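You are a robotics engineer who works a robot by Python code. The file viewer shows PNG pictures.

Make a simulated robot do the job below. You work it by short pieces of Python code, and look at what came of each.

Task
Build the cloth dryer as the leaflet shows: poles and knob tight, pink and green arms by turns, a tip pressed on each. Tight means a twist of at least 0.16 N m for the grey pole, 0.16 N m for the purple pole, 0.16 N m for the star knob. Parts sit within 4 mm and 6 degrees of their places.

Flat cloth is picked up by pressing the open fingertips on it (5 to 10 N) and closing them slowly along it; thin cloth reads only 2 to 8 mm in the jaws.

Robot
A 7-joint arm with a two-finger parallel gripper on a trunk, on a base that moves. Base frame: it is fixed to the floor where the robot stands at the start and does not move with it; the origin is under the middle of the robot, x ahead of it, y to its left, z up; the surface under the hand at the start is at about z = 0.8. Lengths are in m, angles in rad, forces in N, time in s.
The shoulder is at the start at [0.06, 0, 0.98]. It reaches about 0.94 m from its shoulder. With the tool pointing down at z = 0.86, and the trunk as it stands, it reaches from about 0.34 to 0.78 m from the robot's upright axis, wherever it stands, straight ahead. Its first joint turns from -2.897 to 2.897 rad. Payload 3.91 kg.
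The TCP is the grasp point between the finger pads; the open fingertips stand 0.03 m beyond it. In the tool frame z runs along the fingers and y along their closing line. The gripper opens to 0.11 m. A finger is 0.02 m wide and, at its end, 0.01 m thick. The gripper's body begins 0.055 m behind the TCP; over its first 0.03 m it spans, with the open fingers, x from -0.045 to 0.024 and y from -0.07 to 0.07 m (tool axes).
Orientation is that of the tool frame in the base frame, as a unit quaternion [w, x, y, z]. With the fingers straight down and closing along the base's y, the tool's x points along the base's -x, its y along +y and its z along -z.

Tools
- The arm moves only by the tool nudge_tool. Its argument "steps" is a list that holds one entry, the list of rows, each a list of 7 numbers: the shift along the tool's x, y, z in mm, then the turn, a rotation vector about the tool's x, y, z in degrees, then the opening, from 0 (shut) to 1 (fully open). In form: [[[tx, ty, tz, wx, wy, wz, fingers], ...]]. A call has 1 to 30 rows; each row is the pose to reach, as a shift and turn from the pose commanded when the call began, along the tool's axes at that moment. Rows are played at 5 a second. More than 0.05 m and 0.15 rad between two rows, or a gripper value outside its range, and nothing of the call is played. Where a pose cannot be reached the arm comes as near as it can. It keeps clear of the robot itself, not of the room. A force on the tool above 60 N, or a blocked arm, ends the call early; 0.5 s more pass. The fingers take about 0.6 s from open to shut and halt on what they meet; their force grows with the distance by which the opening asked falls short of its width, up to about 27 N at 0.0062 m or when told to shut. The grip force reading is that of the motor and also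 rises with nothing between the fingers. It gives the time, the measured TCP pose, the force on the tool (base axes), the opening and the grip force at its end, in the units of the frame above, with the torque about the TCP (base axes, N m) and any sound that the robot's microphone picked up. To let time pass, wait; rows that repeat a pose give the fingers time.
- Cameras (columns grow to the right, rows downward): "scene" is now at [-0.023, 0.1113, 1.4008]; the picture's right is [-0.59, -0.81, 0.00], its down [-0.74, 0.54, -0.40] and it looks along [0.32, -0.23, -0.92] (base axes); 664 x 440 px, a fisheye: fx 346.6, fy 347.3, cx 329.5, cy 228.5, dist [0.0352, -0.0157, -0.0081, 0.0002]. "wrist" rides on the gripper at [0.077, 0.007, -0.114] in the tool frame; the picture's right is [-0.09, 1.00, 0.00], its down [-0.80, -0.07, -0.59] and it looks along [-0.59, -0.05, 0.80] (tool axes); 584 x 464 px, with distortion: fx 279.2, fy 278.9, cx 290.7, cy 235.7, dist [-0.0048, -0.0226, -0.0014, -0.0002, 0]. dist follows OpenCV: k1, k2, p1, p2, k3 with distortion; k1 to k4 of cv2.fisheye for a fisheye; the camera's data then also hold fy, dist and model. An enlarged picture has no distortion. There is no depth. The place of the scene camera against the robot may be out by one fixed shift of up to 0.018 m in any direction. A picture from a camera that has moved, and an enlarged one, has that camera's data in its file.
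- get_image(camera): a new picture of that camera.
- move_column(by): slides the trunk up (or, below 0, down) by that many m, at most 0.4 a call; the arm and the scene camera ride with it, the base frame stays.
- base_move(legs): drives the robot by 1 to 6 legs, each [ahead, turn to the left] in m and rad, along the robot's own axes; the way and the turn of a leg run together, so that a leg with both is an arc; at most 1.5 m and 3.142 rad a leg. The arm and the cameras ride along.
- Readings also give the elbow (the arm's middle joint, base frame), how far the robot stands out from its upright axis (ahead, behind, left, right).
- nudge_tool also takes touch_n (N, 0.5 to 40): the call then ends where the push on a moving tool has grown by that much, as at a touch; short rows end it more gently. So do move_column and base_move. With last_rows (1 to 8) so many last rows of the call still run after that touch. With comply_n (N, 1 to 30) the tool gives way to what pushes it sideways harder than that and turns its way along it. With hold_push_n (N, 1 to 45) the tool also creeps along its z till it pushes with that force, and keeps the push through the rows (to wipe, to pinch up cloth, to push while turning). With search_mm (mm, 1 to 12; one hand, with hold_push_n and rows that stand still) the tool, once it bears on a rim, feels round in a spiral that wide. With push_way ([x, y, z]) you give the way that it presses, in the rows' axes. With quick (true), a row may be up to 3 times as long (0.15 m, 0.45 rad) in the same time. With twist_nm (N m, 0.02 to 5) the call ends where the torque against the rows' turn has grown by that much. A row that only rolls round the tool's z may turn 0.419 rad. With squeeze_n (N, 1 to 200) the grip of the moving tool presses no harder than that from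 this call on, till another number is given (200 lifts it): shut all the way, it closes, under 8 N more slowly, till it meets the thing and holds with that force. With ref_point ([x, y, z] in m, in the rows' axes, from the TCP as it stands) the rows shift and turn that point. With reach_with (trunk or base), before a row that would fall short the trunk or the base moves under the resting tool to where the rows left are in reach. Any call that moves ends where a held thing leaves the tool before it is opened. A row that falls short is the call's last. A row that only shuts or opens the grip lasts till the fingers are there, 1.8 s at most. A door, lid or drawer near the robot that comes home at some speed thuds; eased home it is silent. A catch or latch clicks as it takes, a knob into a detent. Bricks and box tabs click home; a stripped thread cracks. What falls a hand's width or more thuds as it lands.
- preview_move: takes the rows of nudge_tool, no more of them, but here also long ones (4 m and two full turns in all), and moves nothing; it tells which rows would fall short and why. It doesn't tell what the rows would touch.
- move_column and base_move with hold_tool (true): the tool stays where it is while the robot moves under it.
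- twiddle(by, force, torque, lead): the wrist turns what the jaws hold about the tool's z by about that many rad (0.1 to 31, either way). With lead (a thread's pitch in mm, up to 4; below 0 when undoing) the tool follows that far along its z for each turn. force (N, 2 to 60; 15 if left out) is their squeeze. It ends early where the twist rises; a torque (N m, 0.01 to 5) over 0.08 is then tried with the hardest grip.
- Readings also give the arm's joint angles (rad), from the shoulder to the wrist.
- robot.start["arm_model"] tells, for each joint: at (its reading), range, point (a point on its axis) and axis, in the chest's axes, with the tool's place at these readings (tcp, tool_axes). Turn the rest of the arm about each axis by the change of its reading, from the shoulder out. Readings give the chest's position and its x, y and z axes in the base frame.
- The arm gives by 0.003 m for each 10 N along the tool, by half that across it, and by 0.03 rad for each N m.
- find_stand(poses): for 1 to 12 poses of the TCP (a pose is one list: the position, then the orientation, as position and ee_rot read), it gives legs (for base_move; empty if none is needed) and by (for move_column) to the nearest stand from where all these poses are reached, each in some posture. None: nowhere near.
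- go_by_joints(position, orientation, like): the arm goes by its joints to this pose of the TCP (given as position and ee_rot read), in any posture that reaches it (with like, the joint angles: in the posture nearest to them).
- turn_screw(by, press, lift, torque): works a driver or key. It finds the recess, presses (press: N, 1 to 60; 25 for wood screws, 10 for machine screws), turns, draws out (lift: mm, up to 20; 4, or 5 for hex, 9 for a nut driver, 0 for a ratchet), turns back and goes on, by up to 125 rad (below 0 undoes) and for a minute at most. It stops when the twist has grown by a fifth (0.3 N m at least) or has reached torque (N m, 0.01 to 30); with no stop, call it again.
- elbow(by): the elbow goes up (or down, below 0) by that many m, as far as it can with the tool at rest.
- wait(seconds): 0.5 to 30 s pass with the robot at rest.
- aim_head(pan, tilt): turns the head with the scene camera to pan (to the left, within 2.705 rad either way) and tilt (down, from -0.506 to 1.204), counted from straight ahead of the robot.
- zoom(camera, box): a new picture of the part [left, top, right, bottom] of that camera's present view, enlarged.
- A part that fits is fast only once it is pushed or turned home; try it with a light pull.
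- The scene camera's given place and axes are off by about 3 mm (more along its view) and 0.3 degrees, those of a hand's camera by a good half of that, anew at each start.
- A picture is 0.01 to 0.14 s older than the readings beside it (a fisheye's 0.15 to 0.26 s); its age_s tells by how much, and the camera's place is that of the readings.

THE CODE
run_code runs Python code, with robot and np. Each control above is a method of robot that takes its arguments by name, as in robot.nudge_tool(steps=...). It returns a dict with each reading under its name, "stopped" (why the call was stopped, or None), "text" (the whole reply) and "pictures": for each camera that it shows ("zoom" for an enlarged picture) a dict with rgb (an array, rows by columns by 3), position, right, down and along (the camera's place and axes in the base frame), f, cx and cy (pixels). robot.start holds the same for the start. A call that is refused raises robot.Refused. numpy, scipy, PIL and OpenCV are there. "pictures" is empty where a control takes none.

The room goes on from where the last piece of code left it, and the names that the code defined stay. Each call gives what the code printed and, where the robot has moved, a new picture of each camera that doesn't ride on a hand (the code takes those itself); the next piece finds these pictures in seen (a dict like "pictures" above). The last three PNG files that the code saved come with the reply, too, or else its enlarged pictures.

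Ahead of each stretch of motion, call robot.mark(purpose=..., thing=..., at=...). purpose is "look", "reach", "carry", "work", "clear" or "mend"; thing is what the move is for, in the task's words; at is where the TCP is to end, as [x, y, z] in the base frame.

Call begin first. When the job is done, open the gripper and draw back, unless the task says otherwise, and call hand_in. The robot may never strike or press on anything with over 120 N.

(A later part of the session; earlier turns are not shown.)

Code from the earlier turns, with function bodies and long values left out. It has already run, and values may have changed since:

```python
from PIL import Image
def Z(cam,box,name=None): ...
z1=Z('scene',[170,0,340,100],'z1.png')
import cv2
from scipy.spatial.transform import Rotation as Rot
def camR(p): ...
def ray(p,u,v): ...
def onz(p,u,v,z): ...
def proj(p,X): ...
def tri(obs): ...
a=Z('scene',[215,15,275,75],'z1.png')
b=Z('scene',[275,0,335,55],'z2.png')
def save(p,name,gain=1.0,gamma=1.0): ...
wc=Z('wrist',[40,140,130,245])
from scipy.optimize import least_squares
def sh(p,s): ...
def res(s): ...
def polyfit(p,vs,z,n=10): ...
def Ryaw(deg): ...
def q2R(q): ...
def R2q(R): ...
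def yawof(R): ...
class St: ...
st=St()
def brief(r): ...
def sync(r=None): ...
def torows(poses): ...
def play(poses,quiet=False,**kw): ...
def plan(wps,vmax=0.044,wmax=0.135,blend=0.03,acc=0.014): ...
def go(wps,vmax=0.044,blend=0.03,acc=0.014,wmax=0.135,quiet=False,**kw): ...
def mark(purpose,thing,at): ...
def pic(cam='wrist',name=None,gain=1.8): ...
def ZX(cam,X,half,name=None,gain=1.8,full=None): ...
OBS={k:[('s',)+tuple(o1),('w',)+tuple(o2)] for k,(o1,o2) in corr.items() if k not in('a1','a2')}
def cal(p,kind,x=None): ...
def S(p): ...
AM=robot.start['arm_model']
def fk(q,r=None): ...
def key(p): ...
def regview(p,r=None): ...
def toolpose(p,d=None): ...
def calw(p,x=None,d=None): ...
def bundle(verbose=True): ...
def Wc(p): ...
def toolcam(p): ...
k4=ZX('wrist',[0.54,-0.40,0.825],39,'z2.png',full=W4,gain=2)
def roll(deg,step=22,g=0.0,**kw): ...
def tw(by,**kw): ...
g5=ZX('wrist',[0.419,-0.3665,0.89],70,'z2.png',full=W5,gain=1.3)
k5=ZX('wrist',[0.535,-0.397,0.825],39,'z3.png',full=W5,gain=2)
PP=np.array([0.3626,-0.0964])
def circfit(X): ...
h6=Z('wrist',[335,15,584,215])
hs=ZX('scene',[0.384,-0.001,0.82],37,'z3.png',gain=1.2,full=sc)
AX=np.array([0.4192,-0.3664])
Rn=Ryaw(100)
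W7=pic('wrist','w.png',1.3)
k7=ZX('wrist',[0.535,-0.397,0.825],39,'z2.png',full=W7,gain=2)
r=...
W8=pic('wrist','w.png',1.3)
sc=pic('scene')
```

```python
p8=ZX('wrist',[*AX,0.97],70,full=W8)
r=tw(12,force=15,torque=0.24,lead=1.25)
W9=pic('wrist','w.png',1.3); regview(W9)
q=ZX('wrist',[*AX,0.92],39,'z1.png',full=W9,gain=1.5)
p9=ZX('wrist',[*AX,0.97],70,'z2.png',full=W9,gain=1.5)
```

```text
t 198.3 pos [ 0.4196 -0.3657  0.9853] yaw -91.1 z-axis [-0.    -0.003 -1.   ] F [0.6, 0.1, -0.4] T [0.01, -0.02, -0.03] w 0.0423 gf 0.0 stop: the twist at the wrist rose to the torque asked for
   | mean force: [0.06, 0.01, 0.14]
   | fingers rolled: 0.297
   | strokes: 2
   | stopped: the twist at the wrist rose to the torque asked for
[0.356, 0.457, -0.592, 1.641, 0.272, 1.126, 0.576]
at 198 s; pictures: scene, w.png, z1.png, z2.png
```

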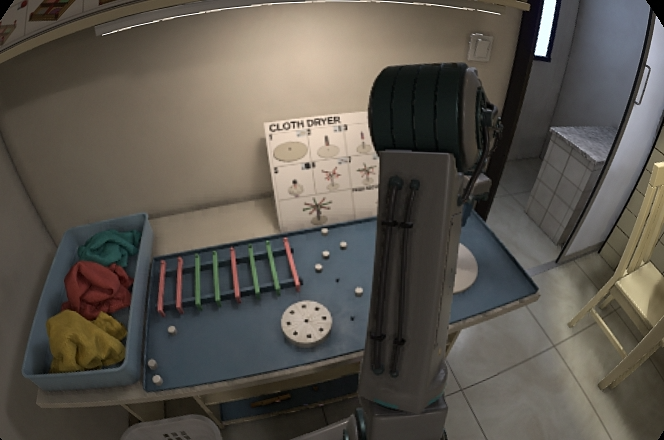

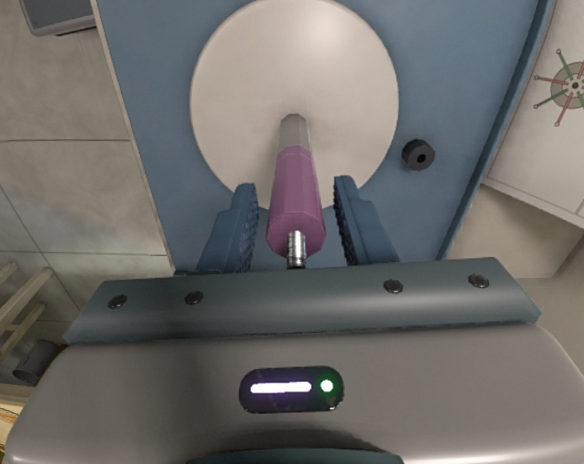

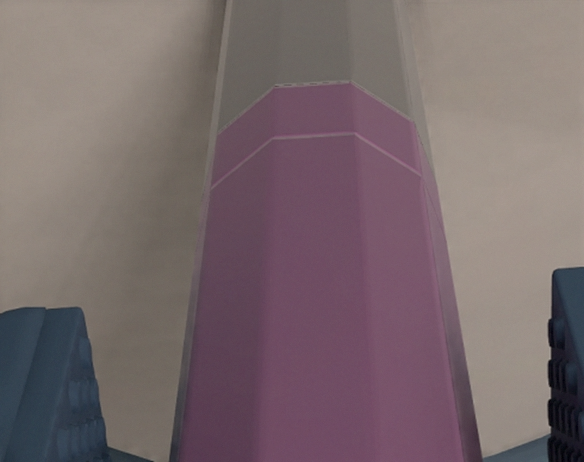

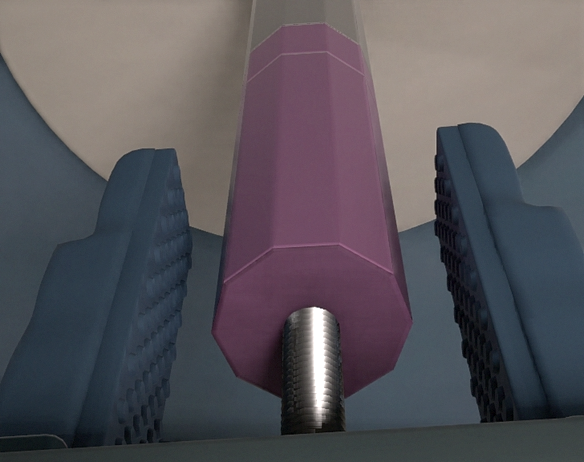

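```python
OBS['hub'].append(('w',h6,240.5,292))
OBS['knob']=[('w',k4,238,154),('w',k5,385,331),('w',k7,246.5,146),('w',wc,317,396)]
PT=bundle()
hz=PT['hub'][2]
out=[(330,67),(400,90),(436,140),(445,190),(437,245),(410,300),(370,355),(310,405),(250,435),(190,446),(130,437),(85,405),(62,345),(70,270),(110,190),(170,122),(240,80)]
print('hub circle',circfit(np.array([onz(Wc(h6),u,v,hz) for u,v in out])))
outs=[(345,153),(527,310),(158,315),(340,475),(470,196),(212,198),(215,430),(470,428)]
print('hub circle scene',circfit(np.array([onz(S(hs),u,v,hz) for u,v in outs])), onz(S(hs),343,305,hz))
holes=[[(227,138),(263,125),(262,161),(227,174)],[(355,135),(378,151),(349,185),(327,169)],[(366,241),(401,230),(397,260),(362,271)],[(329,331),(349,343),(327,367),(308,355)],[(226,395),(253,388),(251,411),(224,418)],[(155,380),(172,392),(152,413),(136,401)],[(96,320),(126,313),(126,341),(97,348)],[(143,206),(164,221),(142,251),(121,236)]]
for h in holes:
    X=np.array([onz(Wc(h6),u,v,hz) for u,v in h]); cc=X.mean(0)-PT['hub']
    print(np.round(np.linalg.norm(cc)*1000,1),np.round(np.degrees(np.arctan2(cc[1],cc[0])),1),(np.linalg.norm(X-np.roll(X,1,0),axis=1)*1000).round(1))
for zz in (0.806,0.809,0.812): 
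    th=np.linspace(0,6.28,200); print(zz,proj(S(hs),np.c_[PT['hub'][0]+0.046*np.cos(th),PT['hub'][1]+0.046*np.sin(th),th*0+zz])[:,1].max())
```

```text
w [-0.4692 -2.4112  1.3787 -1.4814 -2.1621 -4.6706] s [-13.7423   0.3305  -6.9461   1.9966   2.8889  -0.5942] fg [-0.285   1.013  -0.1697] [0.05, 0.1, 0.21, 0.2, 0.29, 0.14, 0.57, 0.21]
view (np.float64(0.2957), np.float64(-0.058), np.float64(0.9985)) [ 0.2 -0.1  0.  -0.  -0.  -0.1]
view (np.float64(0.3096), np.float64(-0.0547), np.float64(1.1977)) [ 0.1  0.3  0.6 -0.3 -0.4  0.6]
view (np.float64(0.3511), np.float64(-0.3257), np.float64(1.0822)) [ 0.1  0.1 -0.   0.1 -0.   0. ]
view (np.float64(0.4057), np.float64(-0.0708), np.float64(1.0725)) [-0.1 -0.2 -0.5  0.3  0.1 -0.2]
view (np.float64(0.424), np.float64(-0.4431), np.float64(1.1076)) [ 0.2  0.1  0.1  0.1 -0.2  0.1]
view (np.float64(0.4262), np.float64(-0.4438), np.float64(1.0197)) [-0. -0. -0. -0.  0. -0.]
view (np.float64(0.428), np.float64(-0.2906), np.float64(1.0128)) [-0.4 -0.1 -0.2  0.   0.2 -0.1]
hub [ 0.3844 -0.0014  0.826 ] [0.47, 0.13, 0.06]
ptop [ 0.3633 -0.0969  0.9232] [0.13, 0.03]
gtop [ 0.4725 -0.1106  0.906 ] [0.18, 0.08, 0.13]
gface [ 0.4715 -0.1102  0.8932] [0.16, 0.1, 0.06]
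pface [ 0.3627 -0.0967  0.8918] [0.43, 0.11]
t1 [ 0.519  -0.0825  0.8227] [0.21, 0.02, 0.06]
t2 [ 0.5518 -0.1145  0.8242] [0.16, 0.04, 0.02]
t3 [ 0.5645 -0.1675  0.8244] [0.21, 0.05]
stud [ 0.4193 -0.3665  0.8385] [0.14, 0.12, 0.03]
a1 [ 0.6179 -0.0338  0.846 ] [0.16, 0.09, 0.07]
a2 [0.624  0.0108 0.846 ] [0.29, 0.04, 0.11]
knob [ 0.5434 -0.4082  0.8268] [0.01, 0.11, 0.06, 0.06]
hub circle (array([ 0.3841, -0.0016,  0.0518]), np.float64(0.0012828152533705048))
hub circle scene (array([ 0.3872, -0.0019,  0.0523]), np.float64(0.001537844754655432)) [ 0.3868 -0.0019  0.826 ]
37.0 167.6 [8.3 8.5 8.1 8.5]
37.2 122.4 [8.3 8.2 8.5 8.2]
37.2 77.7 [8.3 8.7 8.3 9. ]
37.3 32.6 [8.2 8.6 8.5 8.6]
37.4 -11.9 [8.6 8.3 8.6 8.5]
37.3 -56.9 [8.6 7.8 8.9 7.7]
37.1 -102.1 [8.9 8.8 8.8 8.8]
36.8 -147.3 [8.6 7.5 8.7 7.8]
0.806 499.7779629797706
0.809 494.0358262050908
0.812 488.2599557102016
at 198 s; pictures: none, as the robot has not moved
```

```python
HP=np.array([0.3844,-0.0015])
mark('reach','hub',[*HP,0.841])
r=go([(st.p+[0,0.01,0.035],None,None),(st.p+[0,0.10,0.05],-88,0.5),([HP[0],HP[1]-0.03,0.96],-18,1.0),([*HP,0.882],-15,1.0)],blend=0.025)
W10=pic('wrist','w.png',1.3); regview(W10)
h10=Z('wrist',[160,60,430,275]); save(h10,'z1.png',1.3,0.8)
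th=np.radians(np.arange(0,360,45)); print(proj(Wc(h10),[[*HP,0.826]]))
```

```text
t 202.2 pos [ 0.3855 -0.0013  0.8819] yaw -15.3 z-axis [ 0.  0. -1.] F [-0.1, 0.5, -0.2] T [0.02, 0.0, 0.01] w 0.1102 gf 0.1 stop: None
[[288.7533 247.521 ]]
at 202 s; pictures: scene, w.png, z1.png
```

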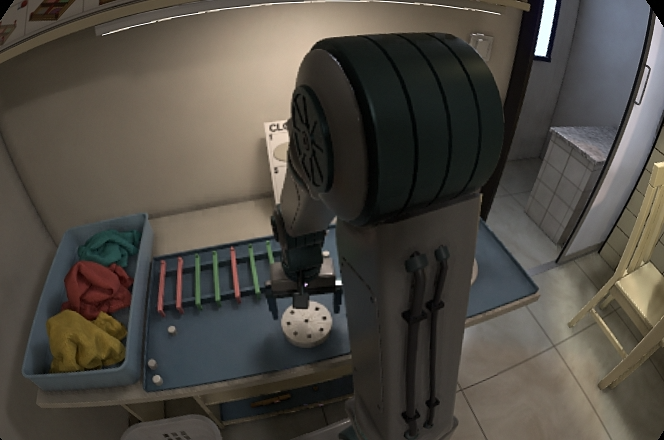

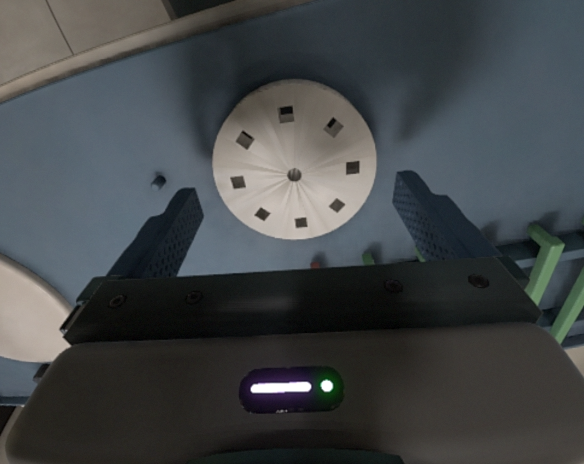

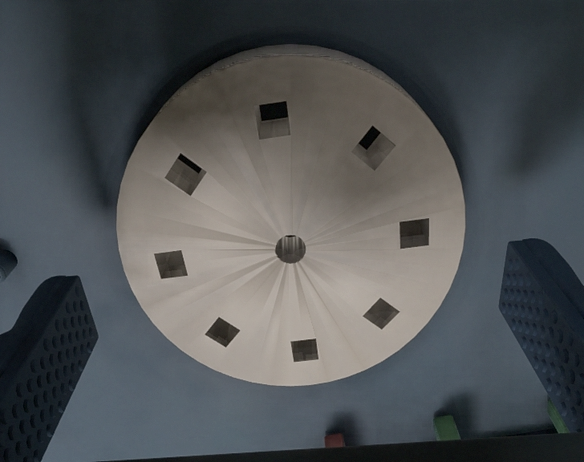

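```python
tc=toolcam(h10); Pt,Rt=toolpose(h10); zt=Pt[2]-0.826
cc=onz(tc,290,249,zt); print(cc*1000,circfit(np.array([onz(tc,u,v,zt) for u,v in [(117,220),(466,215),(290,386),(290,55),(160,330),(430,315)]])))
tgt=st.p+st.R@np.array([cc[0],cc[1],0]); tgt[2]=0.841; print(tgt)
r=go([(tgt+[0,0,0.02],None,None)])
r=play([(tgt+[0,0,0.02-0.005*i],st.R,1.0) for i in range(1,5)],touch_n=4)
if not r['stopped']:
    r=play([(st.p,st.R,0.0)],squeeze_n=22)
W11=pic('wrist','w.png',1.3); regview(W11)
h11=Z('wrist',[160,80,430,295]); save(h11,'z1.png',1.3,0.8)
```

```text
[ 0.8654 -0.3782 55.5093] (array([ 0.001 , -0.0003,  0.052 ]), np.float64(0.0006739199933565795))
[ 0.3835 -0.0016  0.841 ]
t 203.2 pos [ 0.3846 -0.0023  0.8599] yaw -15.3 z-axis [ 0.     0.002 -1.   ] F [0.7, 0.0, -0.4] T [-0.02, 0.0, -0.01] w 0.1102 gf 0.1 stop: None
t 204.4 pos [ 0.3849 -0.0011  0.8408] yaw -15.3 z-axis [ 0.     0.002 -1.   ] F [-0.6, -0.4, 0.0] T [-0.01, 0.0, 0.01] w 0.1102 gf 0.1 stop: None
t 205.2 pos [ 0.3846 -0.0011  0.8412] yaw -15.3 z-axis [ 0.001  0.004 -1.   ] F [-0.7, -0.2, 0.5] T [0.07, -0.03, -0.02] w 0.1037 gf 21.8 stop: None
   | mean force: [-0.28, 0.35, 0.38]
at 205 s; pictures: scene, w.png, z1.png
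```

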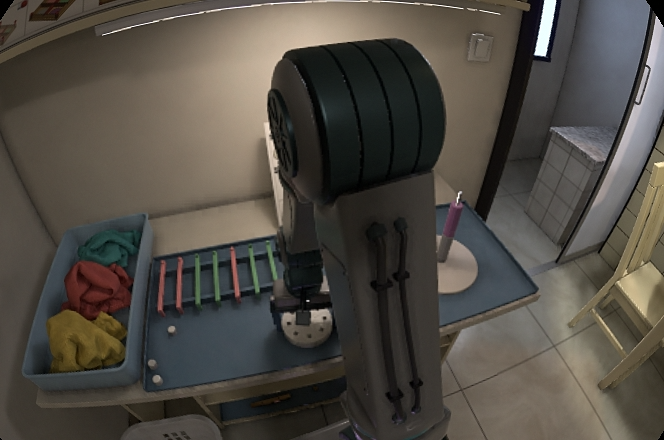

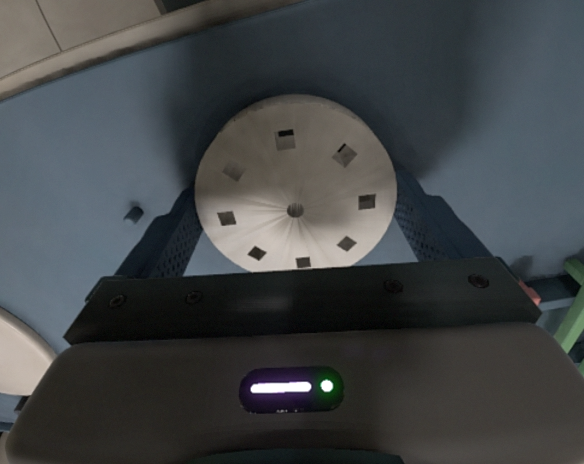

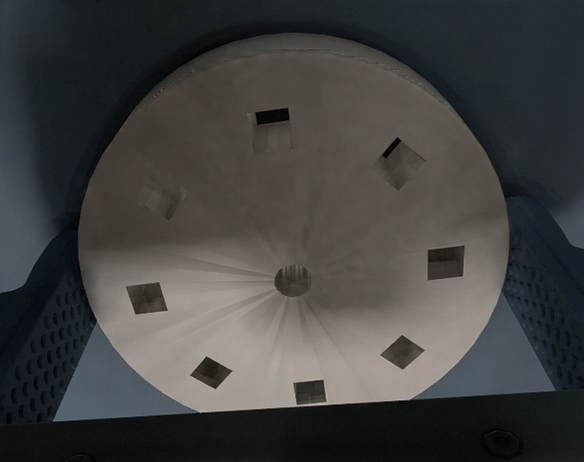

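```python
tc=toolcam(h11)
for zt in (0.013,0.015,0.017):
    print(zt,onz(tc,292.5,280.5,zt)*1000,circfit(np.array([onz(tc,u,v,zt) for u,v in [(78,240),(509,240),(292,50),(130,363),(465,350),(160,93),(440,97)]])))
hc=onz(tc,292.5,280.5,0.015)
# pole axis from the last two wrist views round the purple pole
for p,vs in ((p9,[(274,246),(338,243),(391,272),(412,321),(395,370),(237,378),(213,332),(223,281)]),):
    print('purple face',circfit(np.array([onz(Wc(p),u,v,0.9948) for u,v in vs])))
Rn=Ryaw(-25)
tgt=np.array([*AX,1.061])-Rn@np.array([hc[0],hc[1],0]); print(tgt)
mark('carry','hub',[tgt[0],tgt[1],1.030])
r=go([(st.p+[0,0,0.07],None,None),([0.40,-0.17,1.08],-22,None),(tgt+[0,0,0.035],-25,None),(tgt+[0,0,0.008],-25,None)],blend=0.025,vmax=0.04)
W12=pic('wrist','w.png',1.3); regview(W12)
print(toolpose(W12))
sc=pic('scene'); q=ZX('scene',[*AX,1.03],37,'z1.png',gain=1.3,full=sc)
```

```text
0.013 [ 0.2759 -0.1126 13.    ] (array([ 0.0009, -0.    ,  0.0516]), np.float64(0.00029490792399177596))
0.015 [-0.9382 -0.1874 15.    ] (array([-0.0003, -0.0001,  0.0524]), np.float64(0.00029960297098192284))
0.017 [-2.1522 -0.2623 17.    ] (array([-0.0015, -0.0002,  0.0532]), np.float64(0.00030429803912825765))
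purple face (array([ 0.419 , -0.3659,  0.0141]), np.float64(0.0003041709746671971))
[ 0.4184 -0.3658  1.061 ]
t 208.9 pos [ 0.4172 -0.3678  1.0695] yaw -25.3 z-axis [-0.002  0.    -1.   ] F [-0.5, 0.1, -1.4] T [-0.02, 0.02, -0.01] w 0.1037 gf 21.5 stop: None
(array([ 0.4175, -0.3668,  1.0682]), array([[-0.9044,  0.4267, -0.0032],
       [ 0.4267,  0.9044,  0.001 ],
       [ 0.0033, -0.0004, -1.    ]]))
at 209 s; pictures: scene, w.png, z1.png
```

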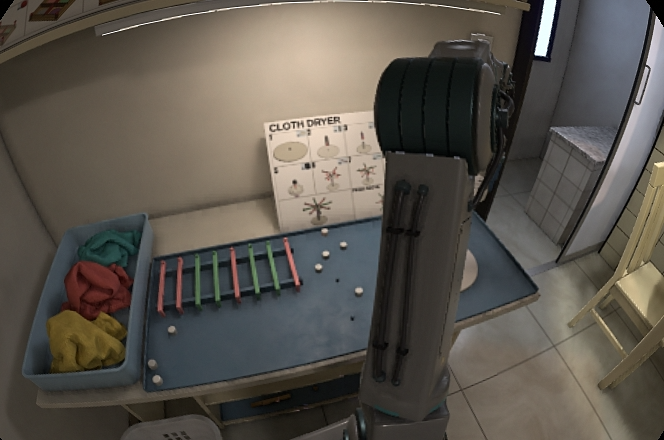

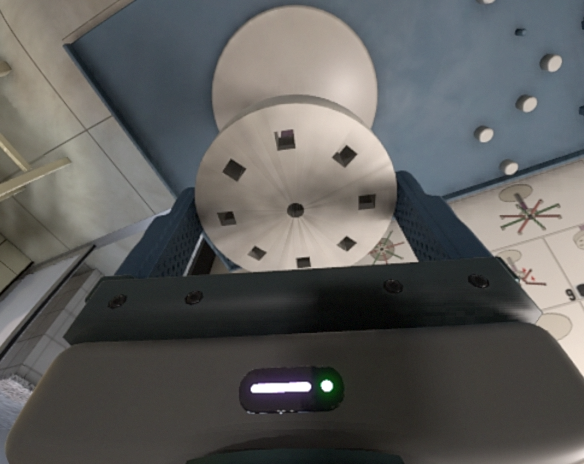

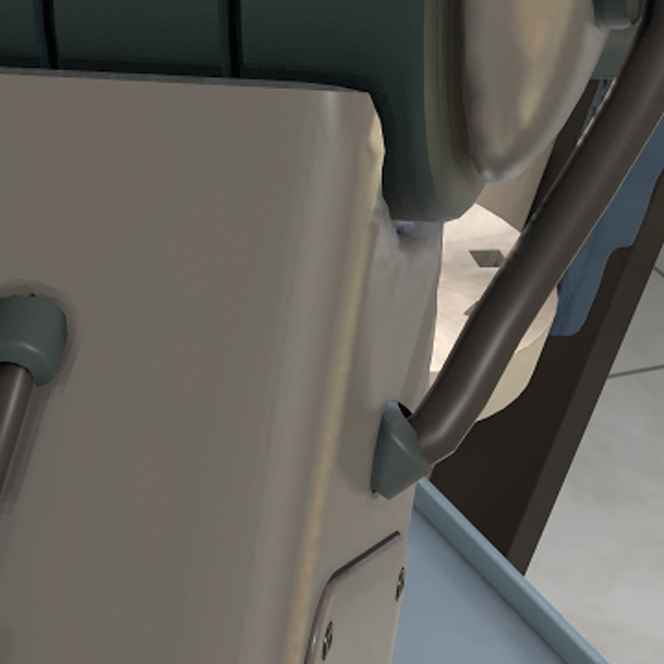

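```python
base=st.p+[0.0008,0.0007,0]
zs=[1.066,1.063,1.060,1.057,1.053,1.048,1.043,1.038,1.034,1.031,1.028,1.026]
r=play([(np.array([base[0],base[1],zz]),st.R,0.0) for zz in zs],touch_n=3)
W13=pic('wrist','w.png',1.3); regview(W13)
h13=Z('wrist',[160,80,430,295]); save(h13,'z1.png',1.3,0.8)
```

```text
t 211.8 pos [ 0.4194 -0.367   1.0295] yaw -25.3 z-axis [-0.002  0.    -1.   ] F [0.0, 0.6, -1.5] T [-0.03, 0.03, 0.0] w 0.1037 gf 21.5 stop: stopped in row 12: the force on the tool changed by as much as was asked; the commanded pose now lies on the row's line, as far along as the tool got
   | stopped in row 12: the force on the tool changed by as much as was asked; the commanded pose now lies on the row's line, as far along as the tool got
at 212 s; pictures: scene, w.png, z1.png
```

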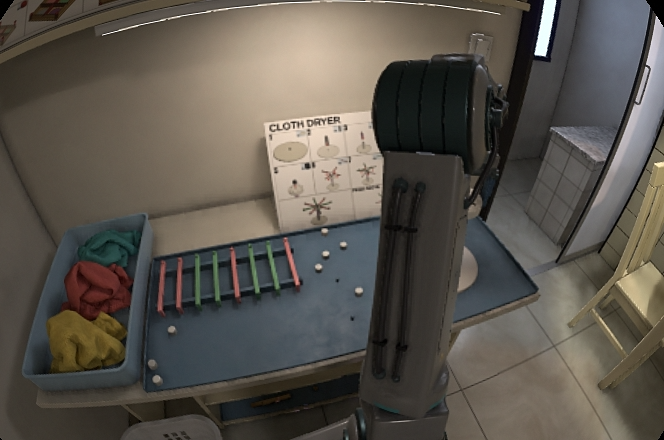

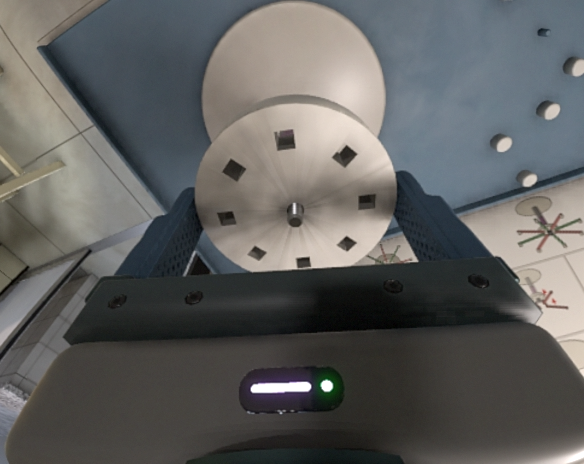

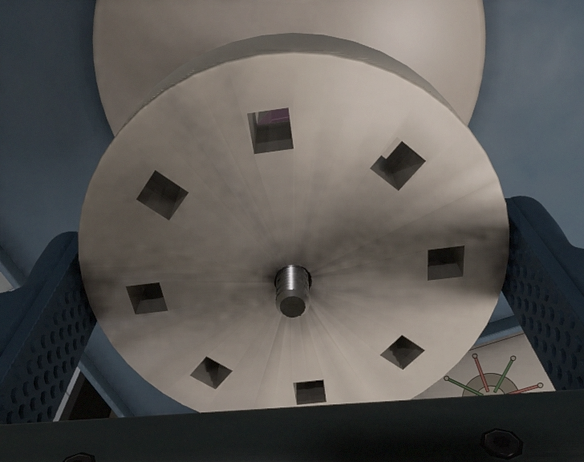

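```python
kv=[(224,36),(284,59),(329,118),(342,183),(320,232),(268,250),(212,229),(165,174),(151,107),(172,56)]
print('knob',polyfit(Wc(k7),kv,0.8268))
kv5=[(407,233),(470,242),(499,287),(482,345),(425,396),(358,418),(300,411),(271,371),(282,313),(335,260)]
print('knob',polyfit(Wc(k5),kv5,0.8268))
print('knob foot',tri([(Wc(k5),335,166)]+[(dict(position=[*onz(Wc(k5),407,233,0.8268)[:2],1.5],right=[1,0,0],down=[0,-1,0],along=[0,0,-1],f=1,cx=0,cy=0),0,0)]))
pl=[(191,103),(395,100),(293,-4),(230,17),(360,22),(215,170),(372,170)]
print('plate',circfit(np.array([onz(Wc(W7),u,v,0.822) for u,v in pl if v>0])))
# leaflet: points seen from the two head poses / wrist
lfz=Z('wrist',[470,160,584,300]); save(lfz,'z1.png',1.2,0.8)
sc=pic('scene')
for nm,(u,v) in dict(bl=(281,232),tl=(264,121),tr=(416,107),br=(424,207)).items():
    o,d=ray(S(sc),u,v); print(nm,[ (o+d*(x-o[0])/d[0]).round(3) for x in (0.66,0.70,0.74,0.78)])
print(tri([(S(a),327,343),(Wc(W13),549,232)]))
print(tri([(S(b),423,345),(Wc(W7),36,134),(Wc(W9),575,86)]))
print(tri([(S(z1),322,347),(Wc(W7),69,291)]))
```

```text
knob (array([ 0.5432, -0.4083,  0.8268]), np.float64(0.013874288669753113), np.float64(-15.44578224328928))
knob (array([ 0.543 , -0.408 ,  0.8268]), np.float64(0.013759525749712568), np.float64(-15.813568747214681))
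knob foot (array([ 0.5426, -0.3942,  0.8077]), [0.1, 0.1])
plate (array([ 0.42  , -0.3699,  0.0966]), np.float64(0.0006765047095824844))
bl [array([ 0.66 , -0.032,  0.838]), array([ 0.7  , -0.041,  0.802]), array([ 0.74 , -0.05 ,  0.766]), array([ 0.78 , -0.059,  0.73 ])]
tl [array([ 0.66 , -0.022,  1.146]), array([ 0.7  , -0.03 ,  1.129]), array([ 0.74 , -0.038,  1.112]), array([ 0.78 , -0.046,  1.095])]
tr [array([ 0.66 , -0.401,  1.124]), array([ 0.7  , -0.432,  1.105]), array([ 0.74 , -0.463,  1.087]), array([ 0.78 , -0.494,  1.068])]
br [array([ 0.66 , -0.491,  0.784]), array([ 0.7  , -0.527,  0.744]), array([ 0.74 , -0.564,  0.705]), array([ 0.78 , -0.6  ,  0.666])]
(array([ 0.6946, -0.1479,  0.8586]), [1.5, 1.5])
(array([ 0.6586, -0.3472,  0.8445]), [0.9, 0.6, 1.3])
(array([ 0.6936, -0.1465,  0.8596]), [0.7, 0.7])
at 212 s; pictures: z1.png
```

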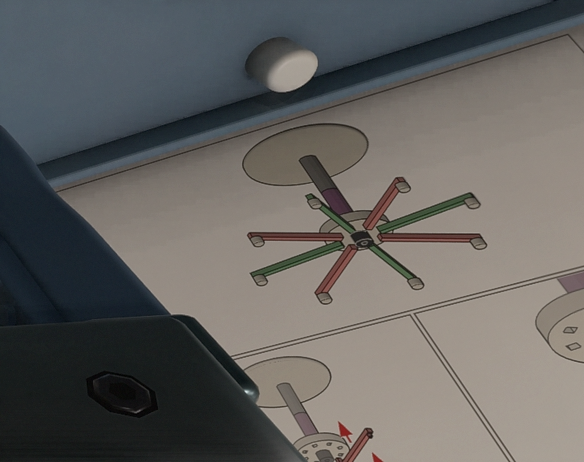

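```python
save(W7,'z1.png',1.3,0.8); save(W9,'z2.png',1.3,0.8)
Image.fromarray(cv2.resize(np.hstack([np.array(Image.open('z1.png'))[:,:200],np.array(Image.open('z2.png'))[:,384:]]),None,fx=2.5,fy=2.5,interpolation=cv2.INTER_CUBIC)).save('z1.png')
lq=Z('scene',[255,105,385,240]); save(lq,'z2.png',1.2,0.8)
KP=np.array([0.5432,-0.4082])
for yw in (128.4,-231.6):
    mids=[(st.p+[0,0,0.06],Ryaw(-25+(yw+25)*t),0.4) for t in (0.0,0.3,0.6)]+[(np.array([*KP,1.08]),Ryaw(yw),0.4),(np.array([*KP,0.842]),Ryaw(yw),0.4)]
    print(robot.preview_move(steps=[torows(mids)])['text'])
```

```text
every row is in reach
every row is in reach
at 212 s; pictures: scene, z1.png, z2.png
```

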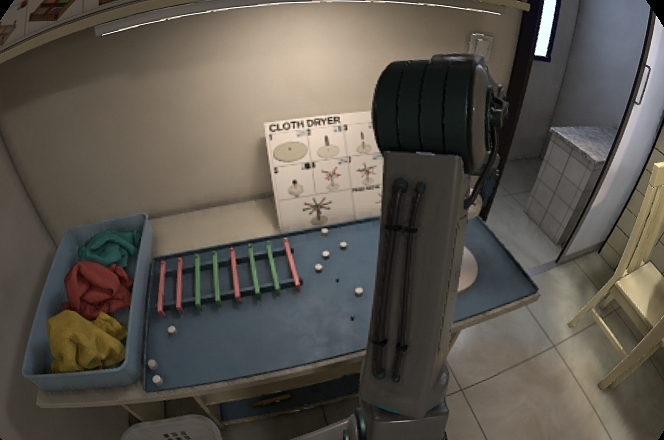

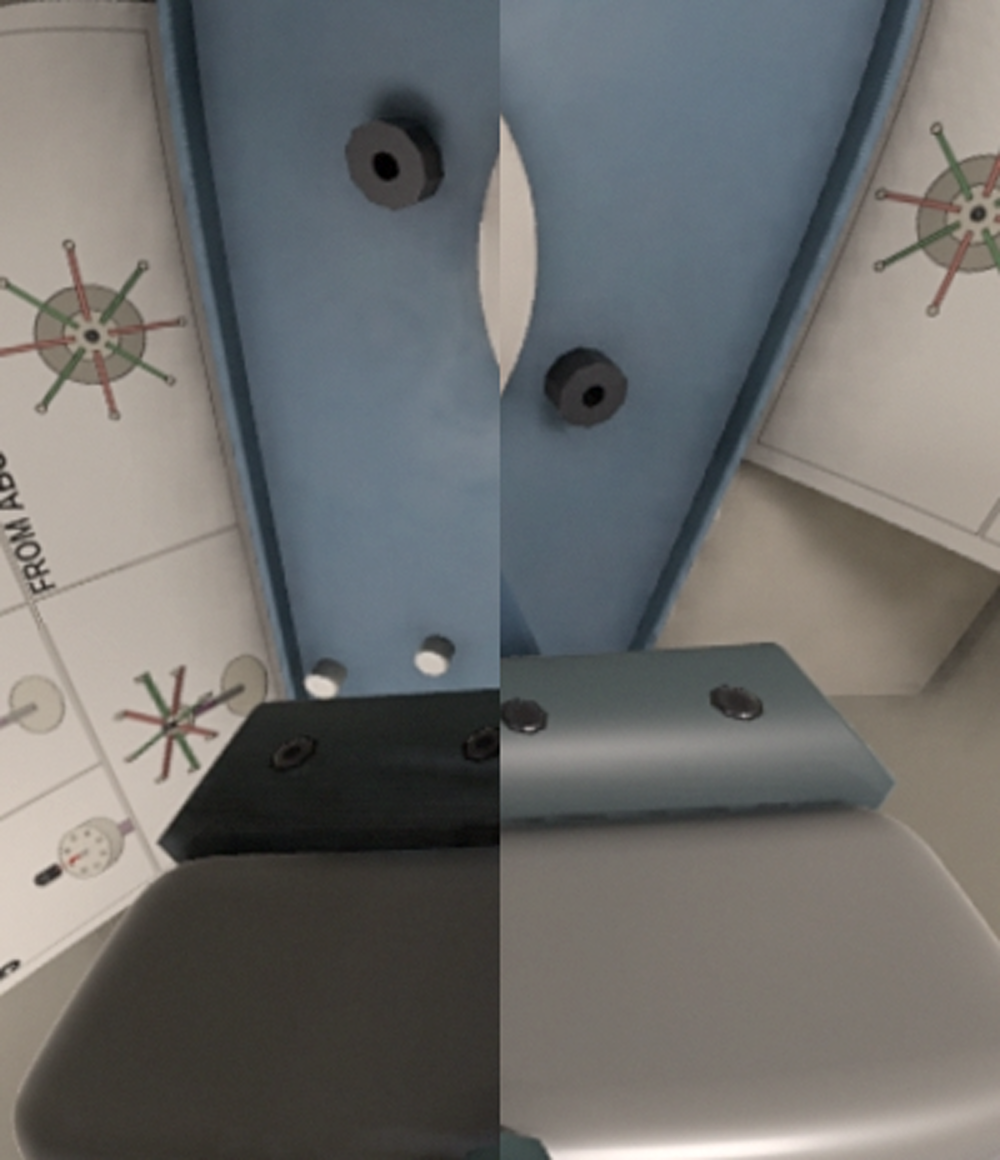

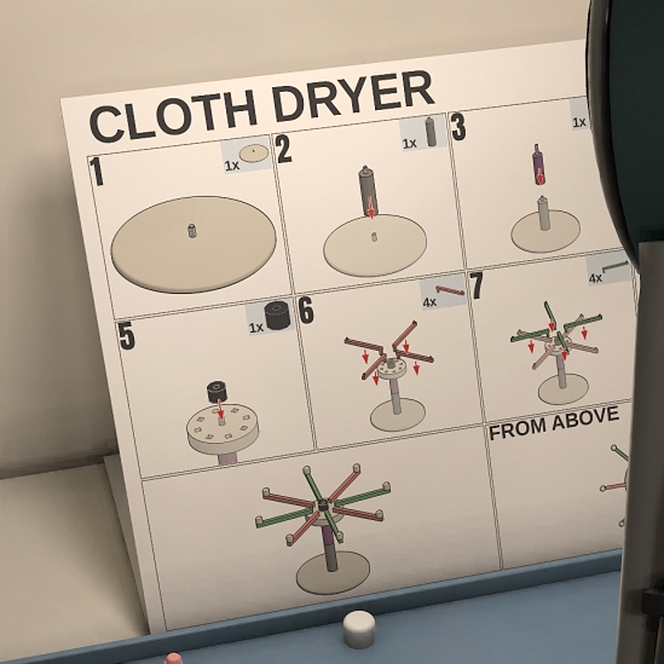

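```python
k5p=tri([(S(lq),217,391),(Wc(W7),47/2.5,875/2.5)]); print(k5p)
Lp=np.array([[0.694,-0.147,0.859],[0.6586,-0.3472,0.8445],k5p[0]])
Ln=np.cross(Lp[1]-Lp[0],Lp[2]-Lp[0]); Ln/=np.linalg.norm(Ln); Ln*=-np.sign(Ln[0]); print('normal',Ln)
def onplane(p,u,v,P,n):
    o,d=ray(p,u,v); return o+d*((P-o)@n)/(d@n)
print('right edge',onplane(Wc(W9),384+(745-500)/2.5,462/2.5,Lp[0],Ln),onplane(Wc(W9),583,568/2.5,Lp[0],Ln))
print('top',onplane(S(sc),264,121,Lp[0],Ln),onplane(S(sc),416,107,Lp[0],Ln))
def fkall(q,r=None):
    r=r or st.last; T=np.eye(4); pts=[];axs=[]; C=np.array(r['chest axes']).T; cp=np.array(r['chest position'])
    for i in range(7):
        ax=np.array(AM['axis'][i]);ax/=np.linalg.norm(ax);pt=np.array(AM['point'][i])
        pts.append(C@(T[:3,:3]@pt+T[:3,3])+cp); axs.append(C@T[:3,:3]@ax)
        Ri=Rot.from_rotvec(ax*(q[i]-AM['at'][i])).as_matrix(); Ti=np.eye(4);Ti[:3,:3]=Ri;Ti[:3,3]=pt-Ri@pt; T=T@Ti
    return np.array(pts),np.array(axs)
def ik(P,R,q1,q0):
    def f(x):
        p,Rr=fk(np.r_[q1,x]); return np.r_[p-P,0.2*Rot.from_matrix(Rr@R.T).as_rotvec()]
    s=least_squares(f,q0[1:]); return np.r_[q1,s.x],np.abs(s.fun).max()
hubpts=np.array([[AX[0]+rr*np.cos(t),AX[1]+rr*np.sin(t),zz] for t in np.linspace(0,6.28,40) for rr,zz in ((0.052,1.015),(0.052,0.995),(0.004,1.027))])
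def segd(a_,b_,X):
    t=np.clip((X-a_)@(b_-a_)/((b_-a_)@(b_-a_)),0,1); return np.linalg.norm(X-(a_+t[:,None]*(b_-a_)),axis=1).min()
for q1 in (0.0,0.2,0.4,0.6,0.8,1.0):
    q,e=ik(np.array([*KP,0.842]),Ryaw(128.4),q1,np.array([0.4,0.7,-0.4,1.3,0.3,1.0,2.9])); pts,axs=fkall(q)
    print(q.round(2),round(e,4),'elbow',pts[3].round(3),'forearm axis to hub %.3f'%segd(pts[4],pts[5],hubpts),'j6 axis %.3f'%segd(pts[5]-0.05*axs[5],pts[5]+0.05*axs[5],hubpts))
```

```text
(array([ 0.7374, -0.1027,  0.9236]), [1.5, 1.5])
normal [-0.8592  0.1158  0.4983]
right edge [ 0.6243 -0.4531  0.81  ] [ 0.6735 -0.457   0.8957]
top [ 0.8303 -0.0562  1.0729] [ 0.7716 -0.4875  1.072 ]
[ 0.    1.43 -1.57  1.39  1.44  1.51  2.65] 0.0164 elbow [ 0.436 -0.037  1.032] forearm axis to hub 0.066 j6 axis 0.034
[ 0.2   1.11 -1.02  1.25  0.93  1.26  2.83] 0.0 elbow [ 0.395 -0.1    1.132] forearm axis to hub 0.073 j6 axis 0.056
[ 0.4   0.94 -0.55  1.25  0.5   1.09  3.04] 0.0 elbow [ 0.351 -0.145  1.179] forearm axis to hub 0.073 j6 axis 0.064
[ 0.6   0.88 -0.18  1.25  0.16  1.03  3.24] 0.0 elbow [ 0.316 -0.183  1.195] forearm axis to hub 0.072 j6 axis 0.072
[ 0.8   0.87  0.17  1.25 -0.16  1.03  3.44] 0.0 elbow [ 0.284 -0.221  1.195] forearm axis to hub 0.069 j6 axis 0.080
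[ 1.    0.93  0.55  1.25 -0.49  1.09  3.63] 0.0 elbow [ 0.252 -0.262  1.18 ] forearm axis to hub 0.065 j6 axis 0.085
at 212 s; pictures: none, as the robot has not moved
```

```python
mark('clear','hub',st.p+[0,0,0.04])
r=play([(st.p,st.R,1.0)],quiet=True)
mark('reach','star knob',[*KP,0.843])
p0=st.p.copy()
r=go([(p0+[0,0,0.04],None,1.0),([0.47,-0.385,1.085],-90,0.7),([KP[0],KP[1],1.06],-170,0.45),([*KP,1.0],-195.6,0.4),([*KP,0.90],-195.6,0.38)],blend=0.02)
print(r['joint angles'],r['elbow'])
W14=pic('wrist','w.png',1.3); regview(W14)
k14=ZX('wrist',[*KP,0.825],45,'z1.png',full=W14,gain=2); print(proj(Wc(k14),[[*KP,0.8268]]))
sc=pic('scene'); q=ZX('scene',[0.48,-0.39,1.0],60,'z2.png',gain=1.5,full=sc)
```

```text
t 218.4 pos [ 0.5413 -0.4071  0.8997] yaw 164.6 z-axis [-0.005 -0.005 -1.   ] F [-0.5, -0.4, -0.1] T [0.01, 0.03, -0.02] w 0.0422 gf 0.1 stop: None
[0.213, 1.011, -0.993, 1.213, 0.817, 1.319, 2.258] [0.381, -0.1003, 1.1683]
[[314.7975 240.0834]]
at 218 s; pictures: scene, w.png, z1.png, z2.png
```

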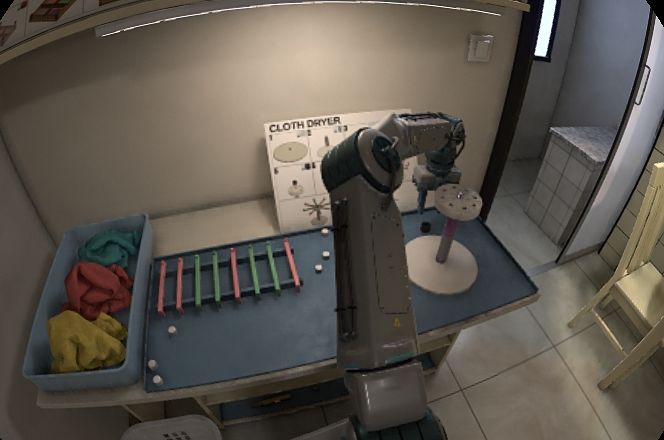

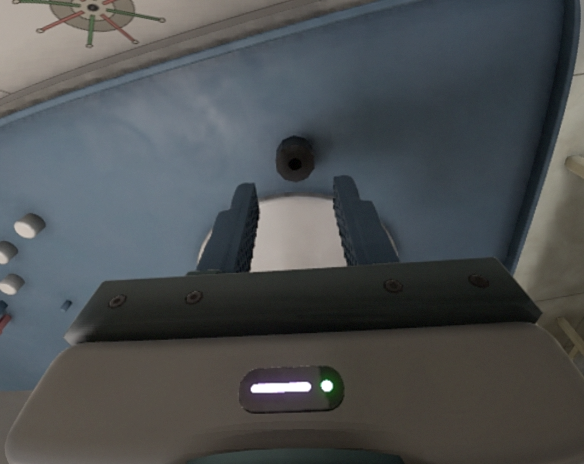

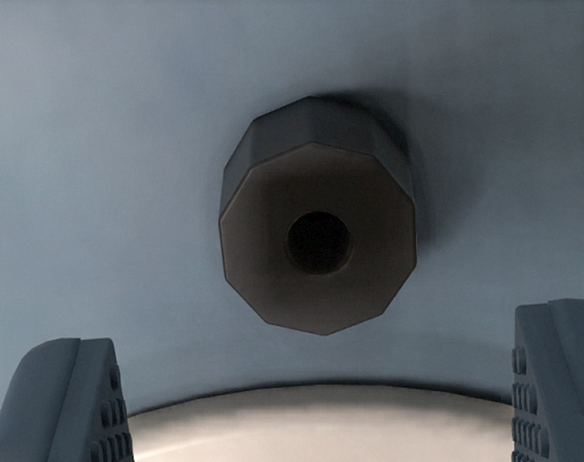

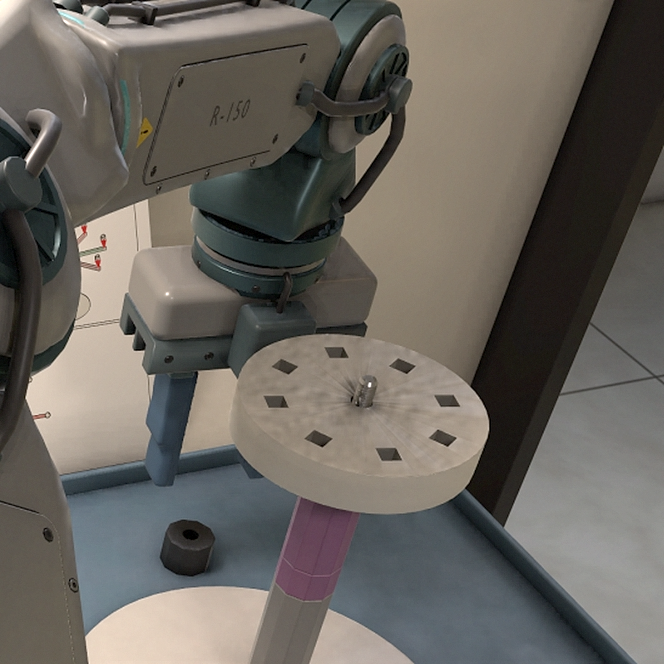

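```python
pts,axs=fkall(r['joint angles'])
print(pts[5],axs[5])
for L in (-0.07,-0.05,-0.04,0,0.04,0.05,0.07): print(L,proj(S(q),pts[5]+L*axs[5]))
print(proj(S(q),[pts[5]+0.04*axs[5]*np.sign(-axs[5][0])+[0,0,dz] for dz in (-0.04,0.04)]))
qq,e=ik(np.array([*KP,0.843]),Ryaw(164.4),0.25,np.array(r['joint angles'])); pts,axs=fkall(qq)
print(qq,segd(pts[4],pts[5],hubpts),[segd(pts[5]-L*axs[5],pts[5]+L*axs[5],hubpts) for L in (0.04,0.05,0.07)])
tc=toolcam(k14); Pt,Rt=toolpose(k14); cc=onz(tc,319,243,Pt[2]-0.8268); print(cc*1000,Pt,onz(Wc(k14),319,243,0.8268))
hq=q
```

```text
[ 0.5439 -0.4072  1.1058] [ 0.915   0.4034 -0.0049]
-0.07 [[449.7539 125.9049]]
-0.05 [[406.2825 111.692 ]]
-0.04 [[385.0129 104.7379]]
0 [[302.8901  77.8879]]
0.04 [[225.2089  52.4901]]
0.05 [[206.4407  46.3538]]
0.07 [[169.6504  34.3253]]
[[361.5668 185.7486]
 [410.2285  17.6129]]
[ 0.25    1.0421 -0.8738  1.2591  0.7943  1.1884  2.2586] 0.0742042004143985 [np.float64(0.0624914074991969), np.float64(0.058134620262111705), np.float64(0.05216030378988826)]
[ 0.9771  0.4407 73.1761] [ 0.5421 -0.4076  0.9   ] [ 0.5426 -0.4086  0.8268]
at 218 s; pictures: none, as the robot has not moved
```

```python
tgt=st.p+st.R@np.array([cc[0],cc[1],0]); tgt[2]=0.843; print(tgt)
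ps=plan([(tgt,None,0.36)],vmax=0.02,acc=0.008); ps+=[(ps[-1][0],ps[-1][1],0.0)]
r=play(ps,squeeze_n=20)
W15=pic('wrist','w.png',1.3); regview(W15)
k15=ZX('wrist',[*KP,0.825],55,'z1.png',full=W15,gain=2.5)
sc=pic('scene'); q=ZX('scene',[0.48,-0.39,1.0],60,'z2.png',gain=1.5,full=sc)
```

```text
[ 0.544  -0.4089  0.843 ]
t 220.8 pos [ 0.5437 -0.4073  0.8424] yaw 164.5 z-axis [-0.003 -0.004 -1.   ] F [0.2, 0.4, 0.3] T [-0.01, 0.01, 0.0] w 0.0273 gf 15.8 stop: None
at 221 s; pictures: scene, w.png, z1.png, z2.png
```

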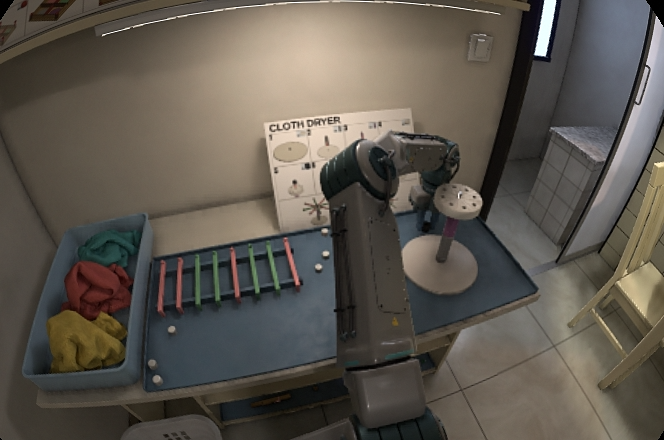

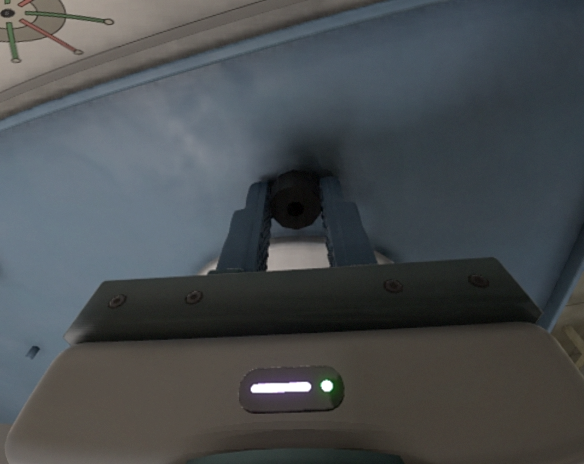

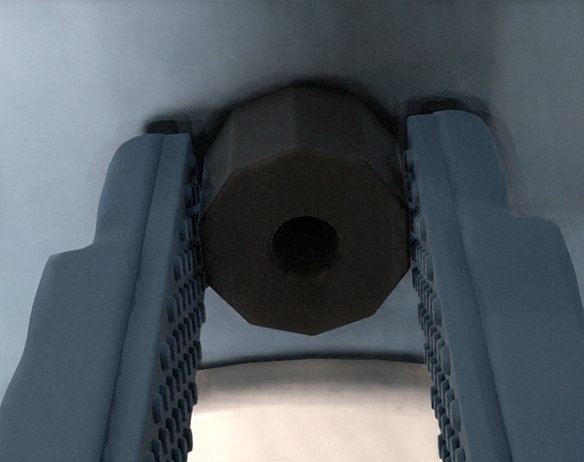

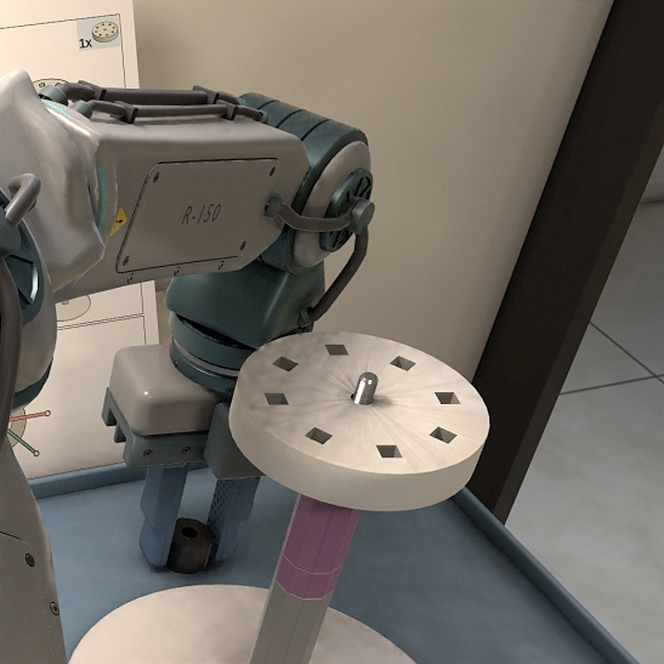

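```python
tc=toolcam(k15)
vs=[(300,146),(367,161),(410,208),(411,266),(374,315),(312,335),(249,323),(207,282),(199,224),(231,171)]
for zt in (0.014,0.0155,0.017):
    cf,e=circfit(np.array([onz(tc,u,v,zt) for u,v in vs])); print(zt,cf*1000,e*1000)
kc,_=circfit(np.array([onz(tc,u,v,0.0155) for u,v in vs]))
Rn=Ryaw(10)
tgt=np.array([AX[0]+0.0004,AX[1]+0.0003,1.061])-Rn@np.array([kc[0],kc[1],0]); print(tgt)
mark('carry','star knob',[tgt[0],tgt[1],1.054])
p0=st.p.copy()
r=go([([p0[0],p0[1],1.0],None,None),([p0[0],p0[1],1.085],-150,None),(tgt+[0,0,0.03],-30,None),(tgt+[0,0,0.007],10,None)],blend=0.02)
W16=pic('wrist','w.png',1.3); regview(W16); print(toolpose(W16)[0]-st.p)
k16=ZX('wrist',[*AX,1.025],55,'z1.png',full=W16,gain=1.5)
```

```text
0.014 [ 0.683   0.1799 13.7748] 0.12499733106748241
0.0155 [-0.2155  0.1276 13.938 ] 0.12647807584644127
0.017 [-1.114   0.0754 14.1012] 0.12795883732566632
[ 0.4194 -0.3663  1.061 ]
t 225.3 pos [ 0.4709 -0.3824  1.0885] yaw -79.6 z-axis [-0.003  0.003 -1.   ] F [0.6, 0.0, -0.2] T [0.04, 0.05, 0.02] w 0.0273 gf 16.3 stop: None
t 228.1 pos [ 0.4197 -0.3641  1.0689] yaw 10.0 z-axis [ 0.    -0.002 -1.   ] F [-0.5, 1.0, -0.4] T [-0.02, 0.01, 0.0] w 0.0273 gf 15.5 stop: None
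[ 0.0002  0.0024 -0.    ]
at 228 s; pictures: scene, w.png, z1.png
```

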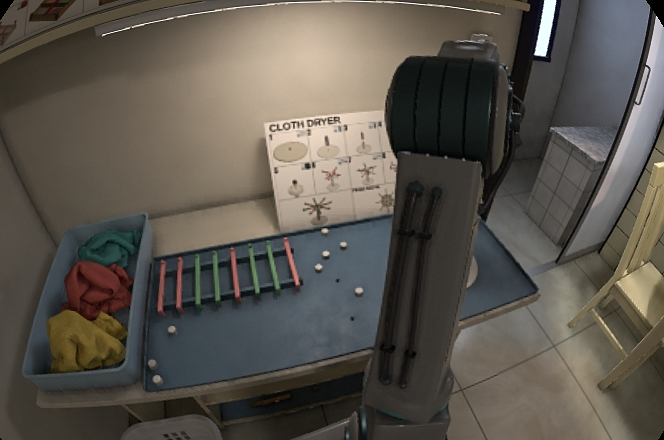

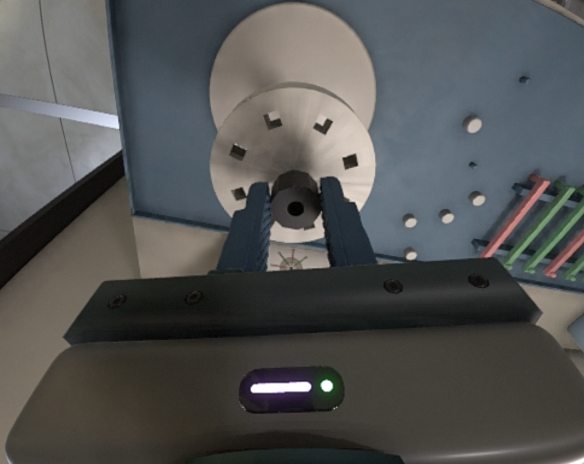

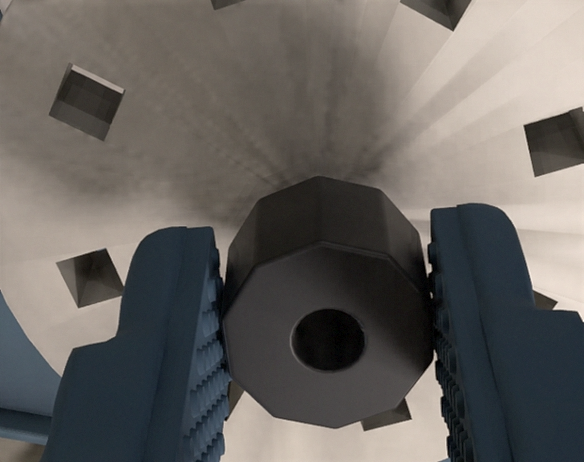

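```python
from scipy.ndimage import map_coordinates,gaussian_filter
HR=0.0371; HS=0.0085
def hole_edges(x,ks=range(8),HR=HR,HS=HS):
    cx,cy,cz,ph=x[:4]; E=[]
    for k in ks:
        a_=ph+k*np.pi/4; er=np.array([np.cos(a_),np.sin(a_),0]); et=np.array([-np.sin(a_),np.cos(a_),0]); c_=np.array([cx,cy,cz])+HR*er
        for n,t in ((er,et),(-er,et),(et,er),(-et,er)):
            for s_ in (-0.3,-0.15,0,0.15,0.3): E.append((c_+n*HS/2+t*s_*HS,n,t,k))
    return E
def edgefit(p,model,x0,prior,rng=(14,8,4,3),thr=1.2,name=None,pol=1,chan=None):
    im=p['rgb'].astype(float); gimg=gaussian_filter(np.log(im.mean(2)+8)*40 if chan is None else chan(im),1.0); x=np.array(x0,float); H,Wd=gimg.shape
    for R_ in rng:
        E=model(x); X=np.array([e[0] for e in E]); uv=proj(p,X); tn=proj(p,X+np.array([e[2] for e in E])*1e-4)-uv; nn=proj(p,X+np.array([e[1] for e in E])*1e-4)-uv
        N=np.c_[-tn[:,1],tn[:,0]]; N/=np.linalg.norm(N,axis=1)[:,None]; N*=np.sign((N*nn).sum(1))[:,None]
        s_=np.arange(-R_,R_+0.01,0.25); pts=uv[:,None,:]+s_[None,:,None]*N[:,None,:]
        prof=map_coordinates(gimg,[pts[...,1],pts[...,0]],order=1,mode='nearest'); gr=np.gradient(prof,0.25,axis=1); gr=np.abs(gr) if pol==0 else pol*gr
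        j=gr.argmax(1); ok=(gr.max(1)>thr)&(j>0)&(j<len(s_)-1)&(uv[:,0]>3)&(uv[:,0]<Wd-3)&(uv[:,1]>3)&(uv[:,1]<H-3)
        T=uv+s_[j][:,None]*N
        def f(x_):
            u=proj(p,np.array([e[0] for e in model(x_)])); return np.r_[((u-T)*N).sum(1)[ok],(x_-x0)/prior]
        sol=least_squares(f,x,loss='cauchy',f_scale=max(0.7,R_/6),x_scale=prior); x=sol.x
    rs=sol.fun[:ok.sum()]
    if name:
        o=np.clip(255*(im/255*1.5)**0.8,0,255).astype(np.uint8).copy()
        for u in proj(p,np.array([e[0] for e in model(x)])): cv2.circle(o,(int(round(u[0]*16)),int(round(u[1]*16))),12,(255,255,0),-1,shift=4)
        Image.fromarray(o).save(name)
    return x,int((np.abs(rs)<1).sum()),len(E)
h16=Z('wrist',[200,85,390,245])
HUB0=np.array([AX[0],AX[1],1.0148,np.radians(-22)])
x,n,m=edgefit(Wc(h16),hole_edges,HUB0,np.array([0.003,0.003,0.002,0.05]),name='z1.png'); print(x,np.degrees(x[3]),n,m)
x2,n,m=edgefit(Wc(h13),hole_edges,HUB0,np.array([0.003,0.003,0.002,0.05]),name='z2.png'); print(x2,np.degrees(x2[3]),n,m)
Pt,Rt=toolpose(h16); print('knob foot',Pt+Rt@np.array([kc[0],kc[1],0.0345]))
```

```text
[ 0.4198 -0.3655  1.0158 -0.3905] -22.373694439344945 103 160
[ 0.42   -0.3662  1.0155 -0.3898] -22.334915276437446 155 160
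knob foot [ 0.4199 -0.3638  1.0335]
at 228 s; pictures: z1.png, z2.png
```

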